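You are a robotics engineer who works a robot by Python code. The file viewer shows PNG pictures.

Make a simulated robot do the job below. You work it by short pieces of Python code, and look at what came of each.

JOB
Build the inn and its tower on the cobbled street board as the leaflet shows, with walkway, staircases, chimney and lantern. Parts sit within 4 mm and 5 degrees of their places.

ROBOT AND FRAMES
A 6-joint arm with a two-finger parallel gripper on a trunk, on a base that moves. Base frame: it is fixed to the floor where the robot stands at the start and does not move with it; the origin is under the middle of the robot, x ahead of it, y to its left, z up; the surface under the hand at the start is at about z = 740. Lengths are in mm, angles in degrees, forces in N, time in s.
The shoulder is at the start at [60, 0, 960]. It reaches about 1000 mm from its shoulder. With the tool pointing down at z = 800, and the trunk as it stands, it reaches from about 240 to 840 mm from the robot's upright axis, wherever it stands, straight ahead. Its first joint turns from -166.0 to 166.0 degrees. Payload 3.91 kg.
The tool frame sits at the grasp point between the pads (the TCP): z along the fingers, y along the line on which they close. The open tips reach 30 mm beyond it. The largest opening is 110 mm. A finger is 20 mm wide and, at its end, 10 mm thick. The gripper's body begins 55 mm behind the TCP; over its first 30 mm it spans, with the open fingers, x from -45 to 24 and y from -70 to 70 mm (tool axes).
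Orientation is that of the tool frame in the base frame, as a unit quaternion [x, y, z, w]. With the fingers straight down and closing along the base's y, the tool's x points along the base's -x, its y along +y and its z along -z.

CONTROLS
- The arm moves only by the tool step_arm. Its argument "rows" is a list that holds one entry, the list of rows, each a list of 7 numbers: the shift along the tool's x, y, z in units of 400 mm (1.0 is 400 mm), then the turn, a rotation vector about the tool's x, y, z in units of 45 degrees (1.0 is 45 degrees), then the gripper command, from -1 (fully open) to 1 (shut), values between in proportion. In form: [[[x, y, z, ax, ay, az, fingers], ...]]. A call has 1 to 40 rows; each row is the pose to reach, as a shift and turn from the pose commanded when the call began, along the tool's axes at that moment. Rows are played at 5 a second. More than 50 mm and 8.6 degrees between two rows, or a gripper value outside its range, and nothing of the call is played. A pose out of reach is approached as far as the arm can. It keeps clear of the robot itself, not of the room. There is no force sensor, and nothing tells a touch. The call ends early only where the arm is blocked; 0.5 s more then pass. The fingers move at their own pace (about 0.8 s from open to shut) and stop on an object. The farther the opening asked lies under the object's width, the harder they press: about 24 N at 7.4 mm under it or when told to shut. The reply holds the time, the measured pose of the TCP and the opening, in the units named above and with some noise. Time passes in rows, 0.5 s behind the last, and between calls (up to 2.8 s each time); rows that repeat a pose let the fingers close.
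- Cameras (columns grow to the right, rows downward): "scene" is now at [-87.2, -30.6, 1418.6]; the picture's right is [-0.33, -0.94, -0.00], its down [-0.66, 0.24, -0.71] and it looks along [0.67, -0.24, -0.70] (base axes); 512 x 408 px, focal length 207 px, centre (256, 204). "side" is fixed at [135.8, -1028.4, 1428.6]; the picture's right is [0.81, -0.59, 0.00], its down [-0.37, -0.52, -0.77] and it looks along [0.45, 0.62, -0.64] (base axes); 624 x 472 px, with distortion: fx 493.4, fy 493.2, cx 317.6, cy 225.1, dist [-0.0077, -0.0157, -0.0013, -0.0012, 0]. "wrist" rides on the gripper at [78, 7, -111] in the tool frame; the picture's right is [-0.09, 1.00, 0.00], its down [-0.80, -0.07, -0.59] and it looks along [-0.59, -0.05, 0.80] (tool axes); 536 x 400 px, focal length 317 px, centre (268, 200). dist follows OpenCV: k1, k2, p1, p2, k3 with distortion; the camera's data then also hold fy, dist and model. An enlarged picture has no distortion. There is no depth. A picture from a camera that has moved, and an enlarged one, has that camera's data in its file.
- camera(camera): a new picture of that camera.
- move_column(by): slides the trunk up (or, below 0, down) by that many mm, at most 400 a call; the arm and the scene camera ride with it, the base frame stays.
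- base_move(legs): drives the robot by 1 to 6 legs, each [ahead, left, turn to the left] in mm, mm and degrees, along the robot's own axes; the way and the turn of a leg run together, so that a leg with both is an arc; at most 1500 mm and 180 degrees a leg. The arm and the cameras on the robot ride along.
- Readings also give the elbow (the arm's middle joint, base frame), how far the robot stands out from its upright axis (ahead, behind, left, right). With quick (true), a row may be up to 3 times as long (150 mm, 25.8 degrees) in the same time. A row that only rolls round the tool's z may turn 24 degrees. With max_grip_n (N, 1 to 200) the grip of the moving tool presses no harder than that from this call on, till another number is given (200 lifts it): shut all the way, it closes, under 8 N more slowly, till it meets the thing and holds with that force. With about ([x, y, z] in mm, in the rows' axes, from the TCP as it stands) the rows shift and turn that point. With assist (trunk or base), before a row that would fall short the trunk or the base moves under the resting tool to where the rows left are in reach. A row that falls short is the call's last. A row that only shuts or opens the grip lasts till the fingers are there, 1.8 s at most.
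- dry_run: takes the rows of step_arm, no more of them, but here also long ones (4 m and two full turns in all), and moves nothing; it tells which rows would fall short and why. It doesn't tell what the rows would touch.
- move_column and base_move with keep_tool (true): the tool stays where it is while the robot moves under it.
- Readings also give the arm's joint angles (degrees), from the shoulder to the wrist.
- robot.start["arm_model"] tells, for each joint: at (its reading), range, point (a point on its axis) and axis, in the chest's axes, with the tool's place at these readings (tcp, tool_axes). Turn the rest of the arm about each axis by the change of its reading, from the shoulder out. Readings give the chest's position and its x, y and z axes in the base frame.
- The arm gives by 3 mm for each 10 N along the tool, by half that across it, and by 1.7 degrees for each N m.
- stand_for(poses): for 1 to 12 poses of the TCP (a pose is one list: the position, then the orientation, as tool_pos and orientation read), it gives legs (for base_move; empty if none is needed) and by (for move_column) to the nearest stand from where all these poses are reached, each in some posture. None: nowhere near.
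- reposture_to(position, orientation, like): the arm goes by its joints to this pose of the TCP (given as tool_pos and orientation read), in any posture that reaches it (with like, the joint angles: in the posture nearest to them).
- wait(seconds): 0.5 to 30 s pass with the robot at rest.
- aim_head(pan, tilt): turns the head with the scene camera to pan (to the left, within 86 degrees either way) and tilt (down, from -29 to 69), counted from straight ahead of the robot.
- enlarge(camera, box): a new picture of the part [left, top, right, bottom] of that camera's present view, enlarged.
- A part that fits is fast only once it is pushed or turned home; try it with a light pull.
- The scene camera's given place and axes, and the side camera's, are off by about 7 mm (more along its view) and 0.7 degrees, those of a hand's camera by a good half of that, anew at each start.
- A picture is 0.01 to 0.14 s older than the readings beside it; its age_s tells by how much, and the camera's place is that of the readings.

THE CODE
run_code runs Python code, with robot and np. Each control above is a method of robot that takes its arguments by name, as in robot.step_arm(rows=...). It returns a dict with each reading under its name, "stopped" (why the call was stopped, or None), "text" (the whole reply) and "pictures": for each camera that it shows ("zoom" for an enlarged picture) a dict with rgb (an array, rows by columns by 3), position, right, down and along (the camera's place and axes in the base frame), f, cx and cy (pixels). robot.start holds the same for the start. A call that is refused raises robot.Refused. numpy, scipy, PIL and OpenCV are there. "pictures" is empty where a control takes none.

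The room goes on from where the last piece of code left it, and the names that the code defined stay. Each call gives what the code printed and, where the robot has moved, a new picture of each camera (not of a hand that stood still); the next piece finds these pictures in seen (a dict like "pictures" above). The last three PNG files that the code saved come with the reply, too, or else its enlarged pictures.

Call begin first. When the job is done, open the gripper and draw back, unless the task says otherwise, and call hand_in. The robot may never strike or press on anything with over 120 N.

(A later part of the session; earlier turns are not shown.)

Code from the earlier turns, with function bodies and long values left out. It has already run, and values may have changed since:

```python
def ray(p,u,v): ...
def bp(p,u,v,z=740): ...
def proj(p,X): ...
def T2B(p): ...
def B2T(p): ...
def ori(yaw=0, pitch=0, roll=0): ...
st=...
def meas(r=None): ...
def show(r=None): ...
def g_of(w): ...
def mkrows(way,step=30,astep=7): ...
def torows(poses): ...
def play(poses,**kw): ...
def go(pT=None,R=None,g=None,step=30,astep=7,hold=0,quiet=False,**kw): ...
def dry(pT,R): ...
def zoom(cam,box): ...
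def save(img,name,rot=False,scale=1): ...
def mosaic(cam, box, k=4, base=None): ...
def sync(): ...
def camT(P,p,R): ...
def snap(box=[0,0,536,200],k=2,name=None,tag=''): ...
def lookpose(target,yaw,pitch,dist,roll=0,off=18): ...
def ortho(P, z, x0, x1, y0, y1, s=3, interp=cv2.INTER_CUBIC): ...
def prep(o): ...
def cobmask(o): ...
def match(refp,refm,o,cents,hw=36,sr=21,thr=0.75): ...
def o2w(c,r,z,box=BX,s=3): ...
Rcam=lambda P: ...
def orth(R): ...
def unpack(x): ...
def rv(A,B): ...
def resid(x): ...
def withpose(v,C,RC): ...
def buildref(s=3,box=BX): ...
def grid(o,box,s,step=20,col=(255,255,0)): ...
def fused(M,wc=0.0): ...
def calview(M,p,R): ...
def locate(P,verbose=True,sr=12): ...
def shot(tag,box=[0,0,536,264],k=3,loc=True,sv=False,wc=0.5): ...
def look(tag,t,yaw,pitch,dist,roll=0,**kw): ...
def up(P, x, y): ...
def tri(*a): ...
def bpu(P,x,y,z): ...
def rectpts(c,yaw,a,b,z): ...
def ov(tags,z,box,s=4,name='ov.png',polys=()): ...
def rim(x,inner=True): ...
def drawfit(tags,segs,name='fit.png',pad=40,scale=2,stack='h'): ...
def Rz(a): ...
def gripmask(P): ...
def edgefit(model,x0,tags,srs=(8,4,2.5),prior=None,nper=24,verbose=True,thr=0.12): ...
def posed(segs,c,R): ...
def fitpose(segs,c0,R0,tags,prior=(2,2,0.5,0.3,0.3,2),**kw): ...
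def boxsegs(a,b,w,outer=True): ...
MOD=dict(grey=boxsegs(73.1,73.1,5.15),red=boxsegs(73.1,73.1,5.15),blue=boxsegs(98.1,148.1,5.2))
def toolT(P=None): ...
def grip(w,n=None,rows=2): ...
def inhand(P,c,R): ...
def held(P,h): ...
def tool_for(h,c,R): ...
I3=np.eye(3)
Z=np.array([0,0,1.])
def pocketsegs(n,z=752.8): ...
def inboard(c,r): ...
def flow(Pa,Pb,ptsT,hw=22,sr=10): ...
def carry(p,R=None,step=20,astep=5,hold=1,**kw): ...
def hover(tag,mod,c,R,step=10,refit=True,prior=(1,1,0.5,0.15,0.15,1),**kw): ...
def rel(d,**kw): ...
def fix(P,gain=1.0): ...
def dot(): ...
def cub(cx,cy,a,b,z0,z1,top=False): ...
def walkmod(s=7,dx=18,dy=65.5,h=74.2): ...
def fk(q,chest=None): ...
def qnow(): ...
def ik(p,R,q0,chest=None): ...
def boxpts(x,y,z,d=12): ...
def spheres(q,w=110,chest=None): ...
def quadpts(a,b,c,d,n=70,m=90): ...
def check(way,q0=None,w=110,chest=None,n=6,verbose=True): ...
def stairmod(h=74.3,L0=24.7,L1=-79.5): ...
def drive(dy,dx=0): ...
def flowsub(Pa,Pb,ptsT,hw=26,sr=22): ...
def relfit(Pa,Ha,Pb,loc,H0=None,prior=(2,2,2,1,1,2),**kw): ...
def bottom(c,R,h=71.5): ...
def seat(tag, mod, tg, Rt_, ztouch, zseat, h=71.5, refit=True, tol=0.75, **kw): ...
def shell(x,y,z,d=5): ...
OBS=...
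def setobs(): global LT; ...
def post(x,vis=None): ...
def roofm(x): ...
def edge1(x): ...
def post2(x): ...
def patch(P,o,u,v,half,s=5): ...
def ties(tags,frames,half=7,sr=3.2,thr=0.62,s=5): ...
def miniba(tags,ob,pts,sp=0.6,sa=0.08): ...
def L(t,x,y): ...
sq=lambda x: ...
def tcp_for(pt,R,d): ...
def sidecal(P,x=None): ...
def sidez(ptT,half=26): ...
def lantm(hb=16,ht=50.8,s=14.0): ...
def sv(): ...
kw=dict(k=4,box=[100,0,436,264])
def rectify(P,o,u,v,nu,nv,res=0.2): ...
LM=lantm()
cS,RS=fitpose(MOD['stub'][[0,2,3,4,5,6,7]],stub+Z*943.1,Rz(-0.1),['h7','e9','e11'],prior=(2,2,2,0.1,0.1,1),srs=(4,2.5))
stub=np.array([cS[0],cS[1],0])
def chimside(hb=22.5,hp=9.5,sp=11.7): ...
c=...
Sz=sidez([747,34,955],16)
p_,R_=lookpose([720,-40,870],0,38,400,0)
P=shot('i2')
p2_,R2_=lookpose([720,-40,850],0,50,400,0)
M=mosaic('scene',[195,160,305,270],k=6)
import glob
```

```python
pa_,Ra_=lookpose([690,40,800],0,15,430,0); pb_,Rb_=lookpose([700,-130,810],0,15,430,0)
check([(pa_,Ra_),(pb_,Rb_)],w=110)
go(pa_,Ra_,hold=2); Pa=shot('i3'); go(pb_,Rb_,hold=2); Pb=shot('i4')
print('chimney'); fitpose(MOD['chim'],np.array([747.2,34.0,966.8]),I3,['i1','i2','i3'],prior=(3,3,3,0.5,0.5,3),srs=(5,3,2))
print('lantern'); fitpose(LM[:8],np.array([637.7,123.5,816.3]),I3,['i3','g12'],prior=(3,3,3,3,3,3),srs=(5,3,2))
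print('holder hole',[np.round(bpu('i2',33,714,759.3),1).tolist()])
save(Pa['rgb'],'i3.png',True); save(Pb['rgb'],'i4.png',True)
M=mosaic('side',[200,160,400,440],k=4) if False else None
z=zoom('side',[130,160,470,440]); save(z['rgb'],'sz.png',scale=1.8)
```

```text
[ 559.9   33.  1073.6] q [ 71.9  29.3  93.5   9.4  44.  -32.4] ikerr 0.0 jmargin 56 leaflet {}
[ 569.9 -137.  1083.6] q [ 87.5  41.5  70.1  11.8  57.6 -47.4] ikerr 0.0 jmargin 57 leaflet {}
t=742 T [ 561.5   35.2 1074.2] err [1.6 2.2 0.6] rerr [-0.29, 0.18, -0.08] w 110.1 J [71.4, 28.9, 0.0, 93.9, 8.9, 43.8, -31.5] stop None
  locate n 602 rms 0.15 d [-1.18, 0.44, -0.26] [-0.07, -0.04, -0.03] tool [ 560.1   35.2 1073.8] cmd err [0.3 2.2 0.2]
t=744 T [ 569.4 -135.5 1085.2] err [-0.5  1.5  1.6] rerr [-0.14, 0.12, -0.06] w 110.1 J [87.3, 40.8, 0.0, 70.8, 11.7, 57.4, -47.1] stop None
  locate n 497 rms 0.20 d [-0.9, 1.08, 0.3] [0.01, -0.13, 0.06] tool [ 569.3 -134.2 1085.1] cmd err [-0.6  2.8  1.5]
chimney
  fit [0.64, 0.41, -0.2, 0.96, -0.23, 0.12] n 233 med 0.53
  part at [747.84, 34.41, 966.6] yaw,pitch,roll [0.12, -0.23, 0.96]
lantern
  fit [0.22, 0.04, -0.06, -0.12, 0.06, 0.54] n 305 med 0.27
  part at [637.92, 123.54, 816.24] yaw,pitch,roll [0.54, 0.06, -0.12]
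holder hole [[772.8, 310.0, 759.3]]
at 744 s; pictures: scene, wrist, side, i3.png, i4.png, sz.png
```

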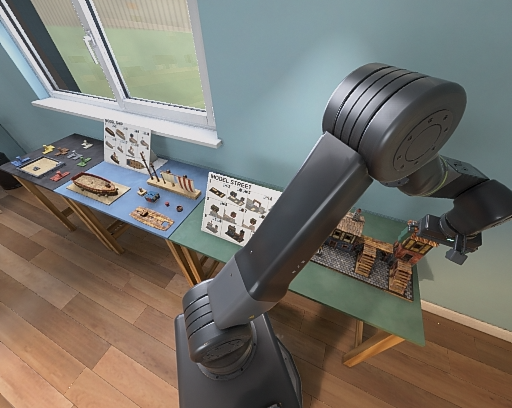

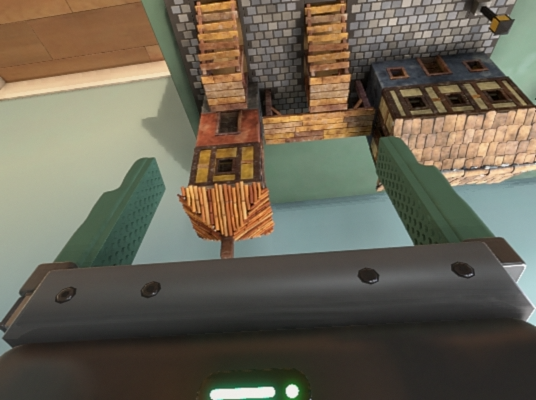

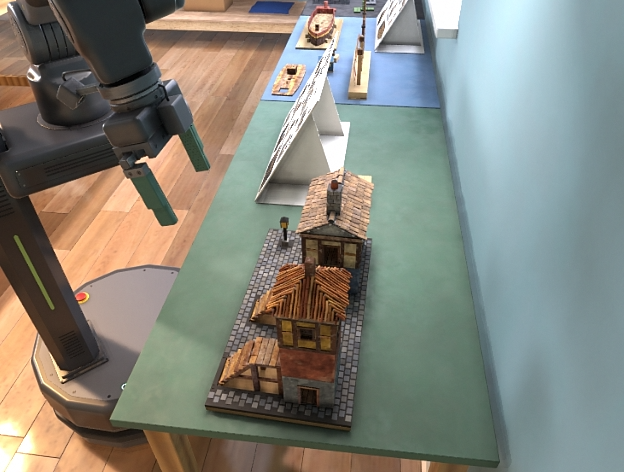

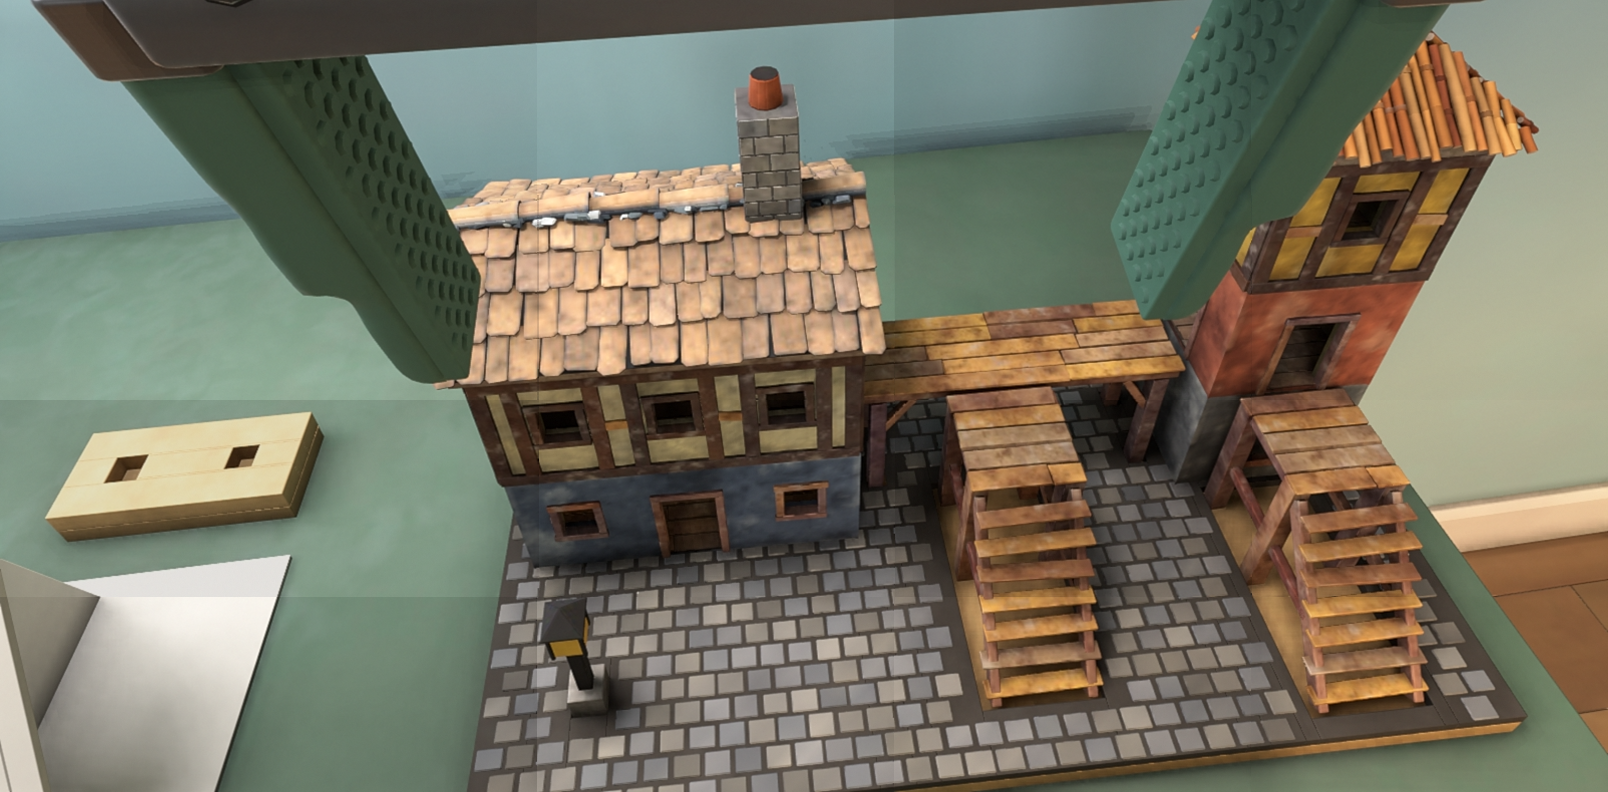

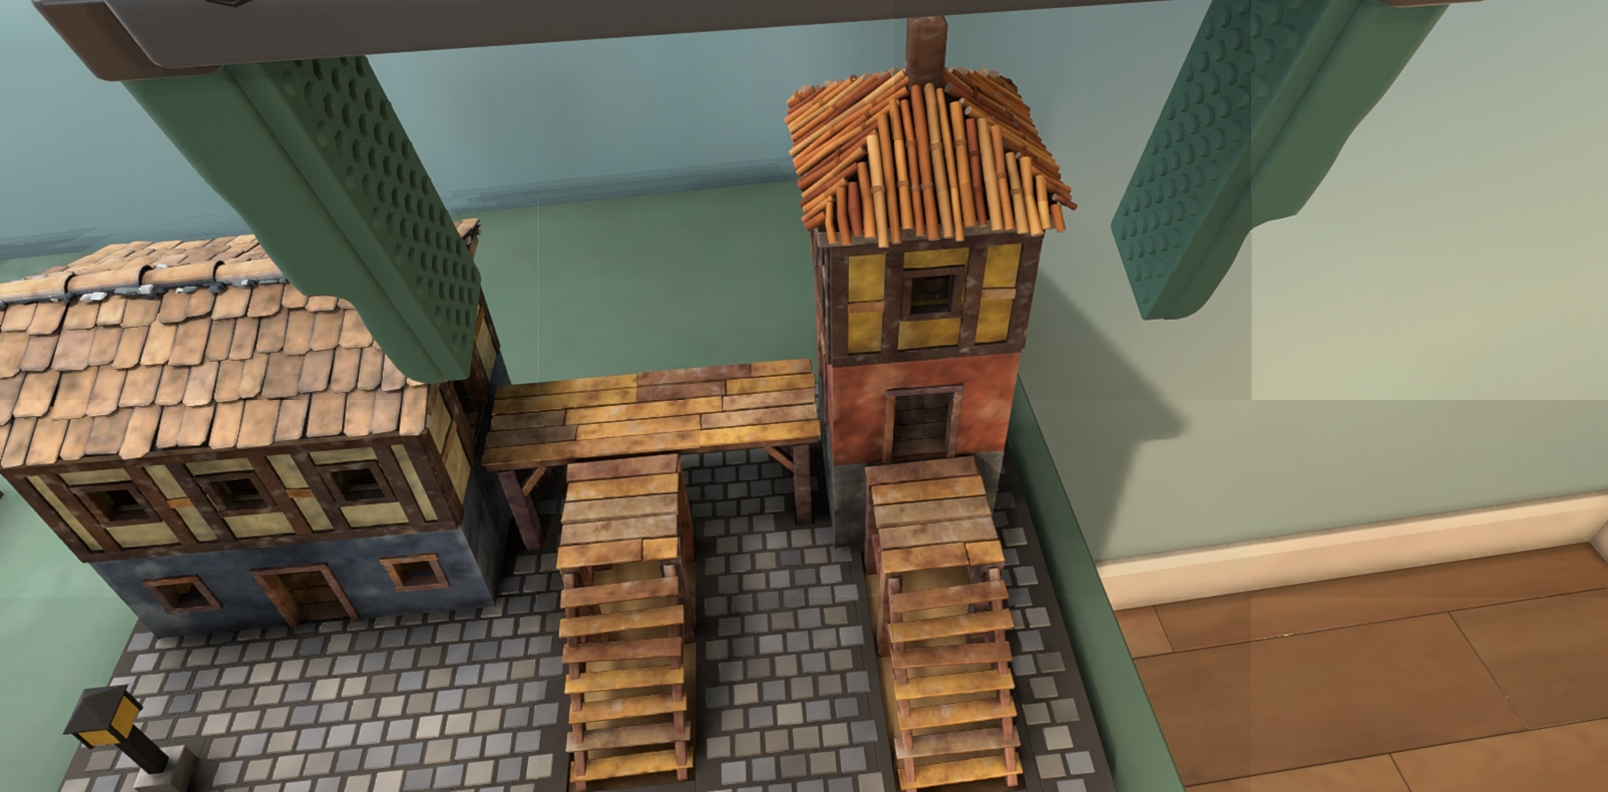

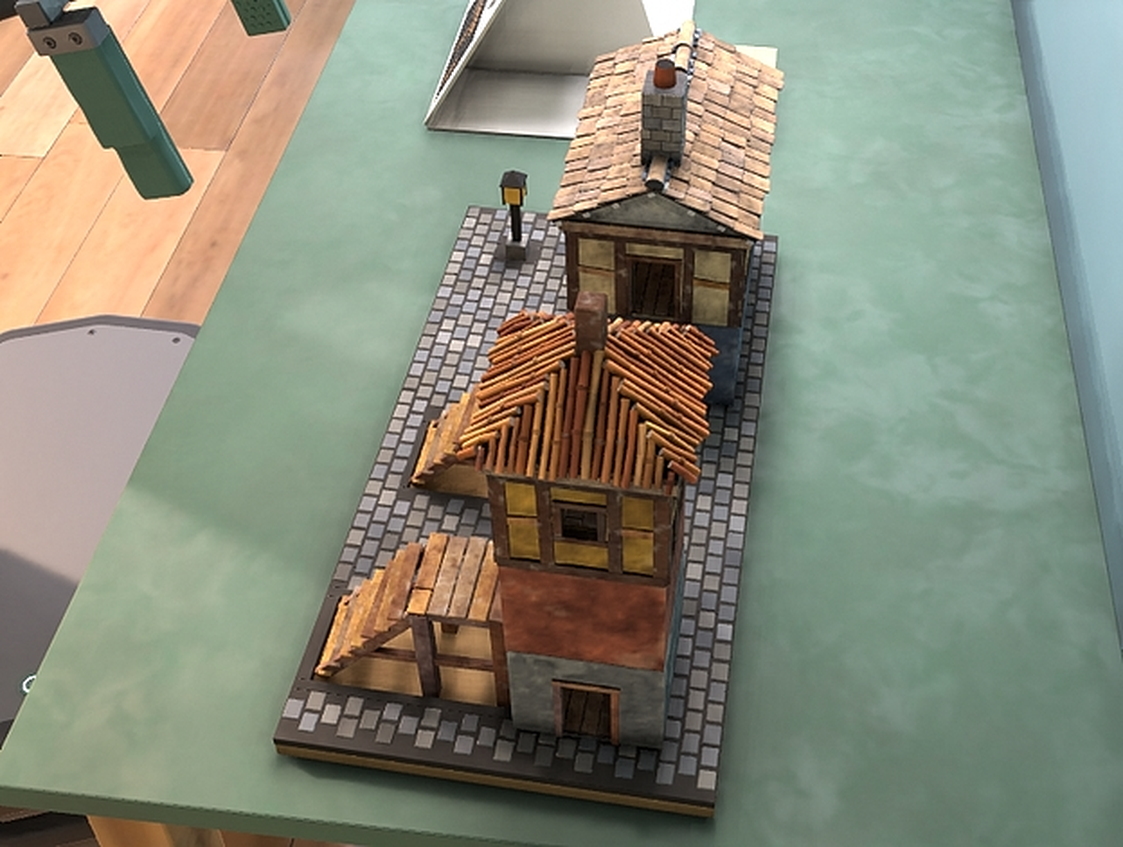

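```python
check([([450,40,1150],ori(0,10))],w=110)
go([450,40,1150],ori(0,10),g=-1,hold=1)
r=robot.wait(seconds=3); st['last']=r; print(r['gripper_width'])
z=zoom('side',[130,160,470,440]); save(z['rgb'],'sz.png',scale=1.5)
```

```text
[ 450   40 1150] q [ 77.4  13.4 100.2   6.1  58.  -34.8] ikerr 0.0 jmargin 52 leaflet {}
t=746 T [ 448.4   41.8 1151. ] err [-1.6  1.8  1. ] rerr [-0.31, -0.21, -0.36] w 110.1 J [77.2, 12.8, 0.0, 100.6, 6.0, 57.8, -34.2] stop None
110.1
at 749 s; pictures: scene, wrist, side, sz.png
```

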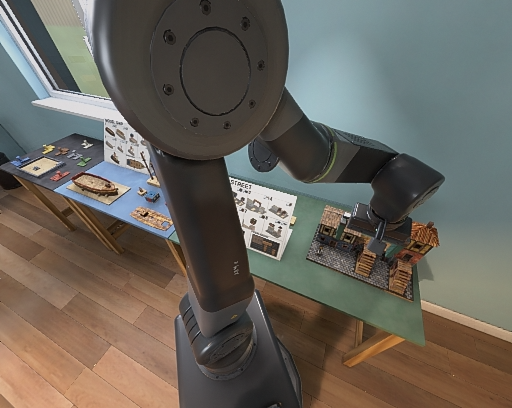

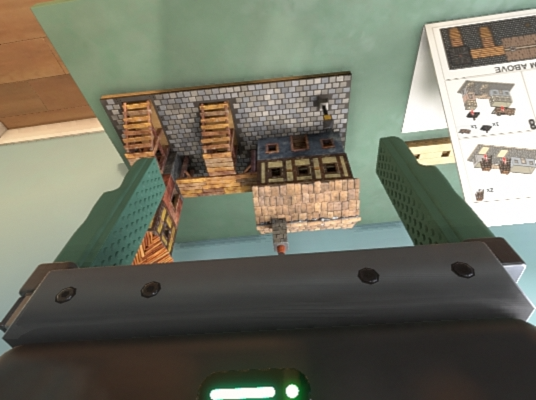

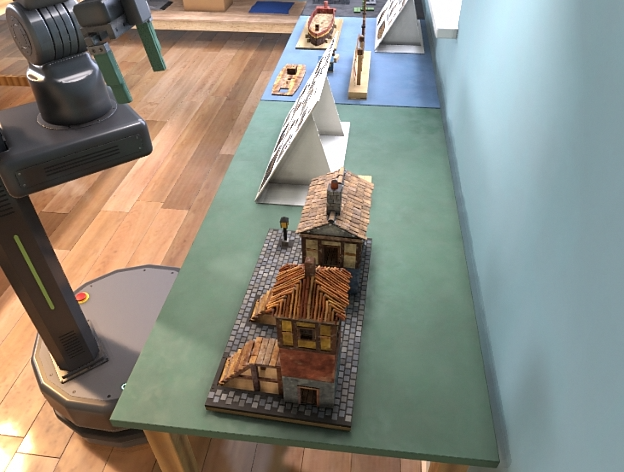

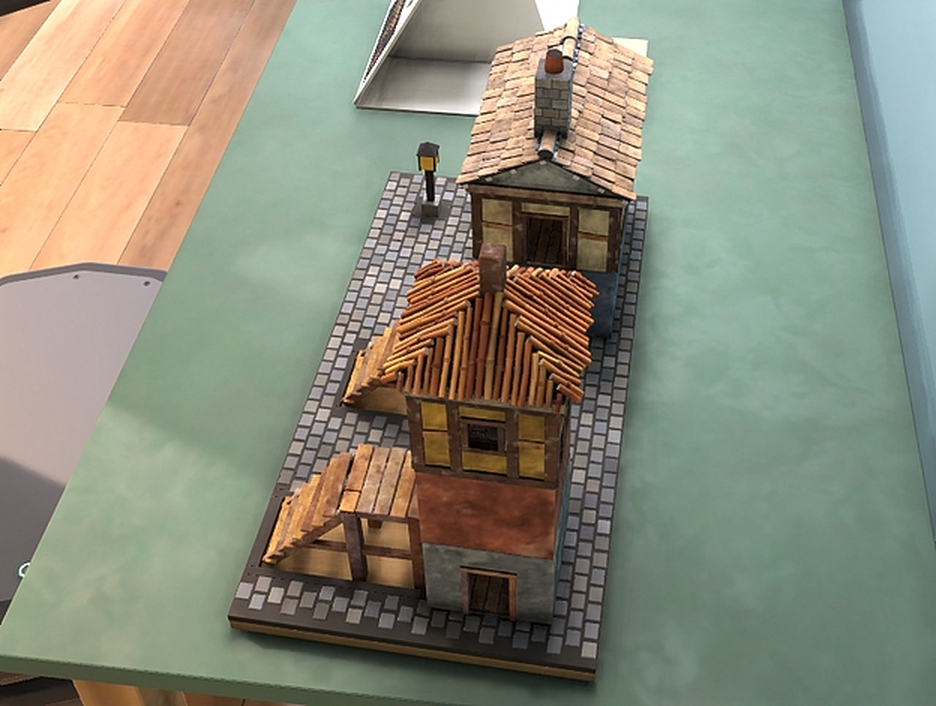

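Request:
hand_in()

```text
Handed in.
```

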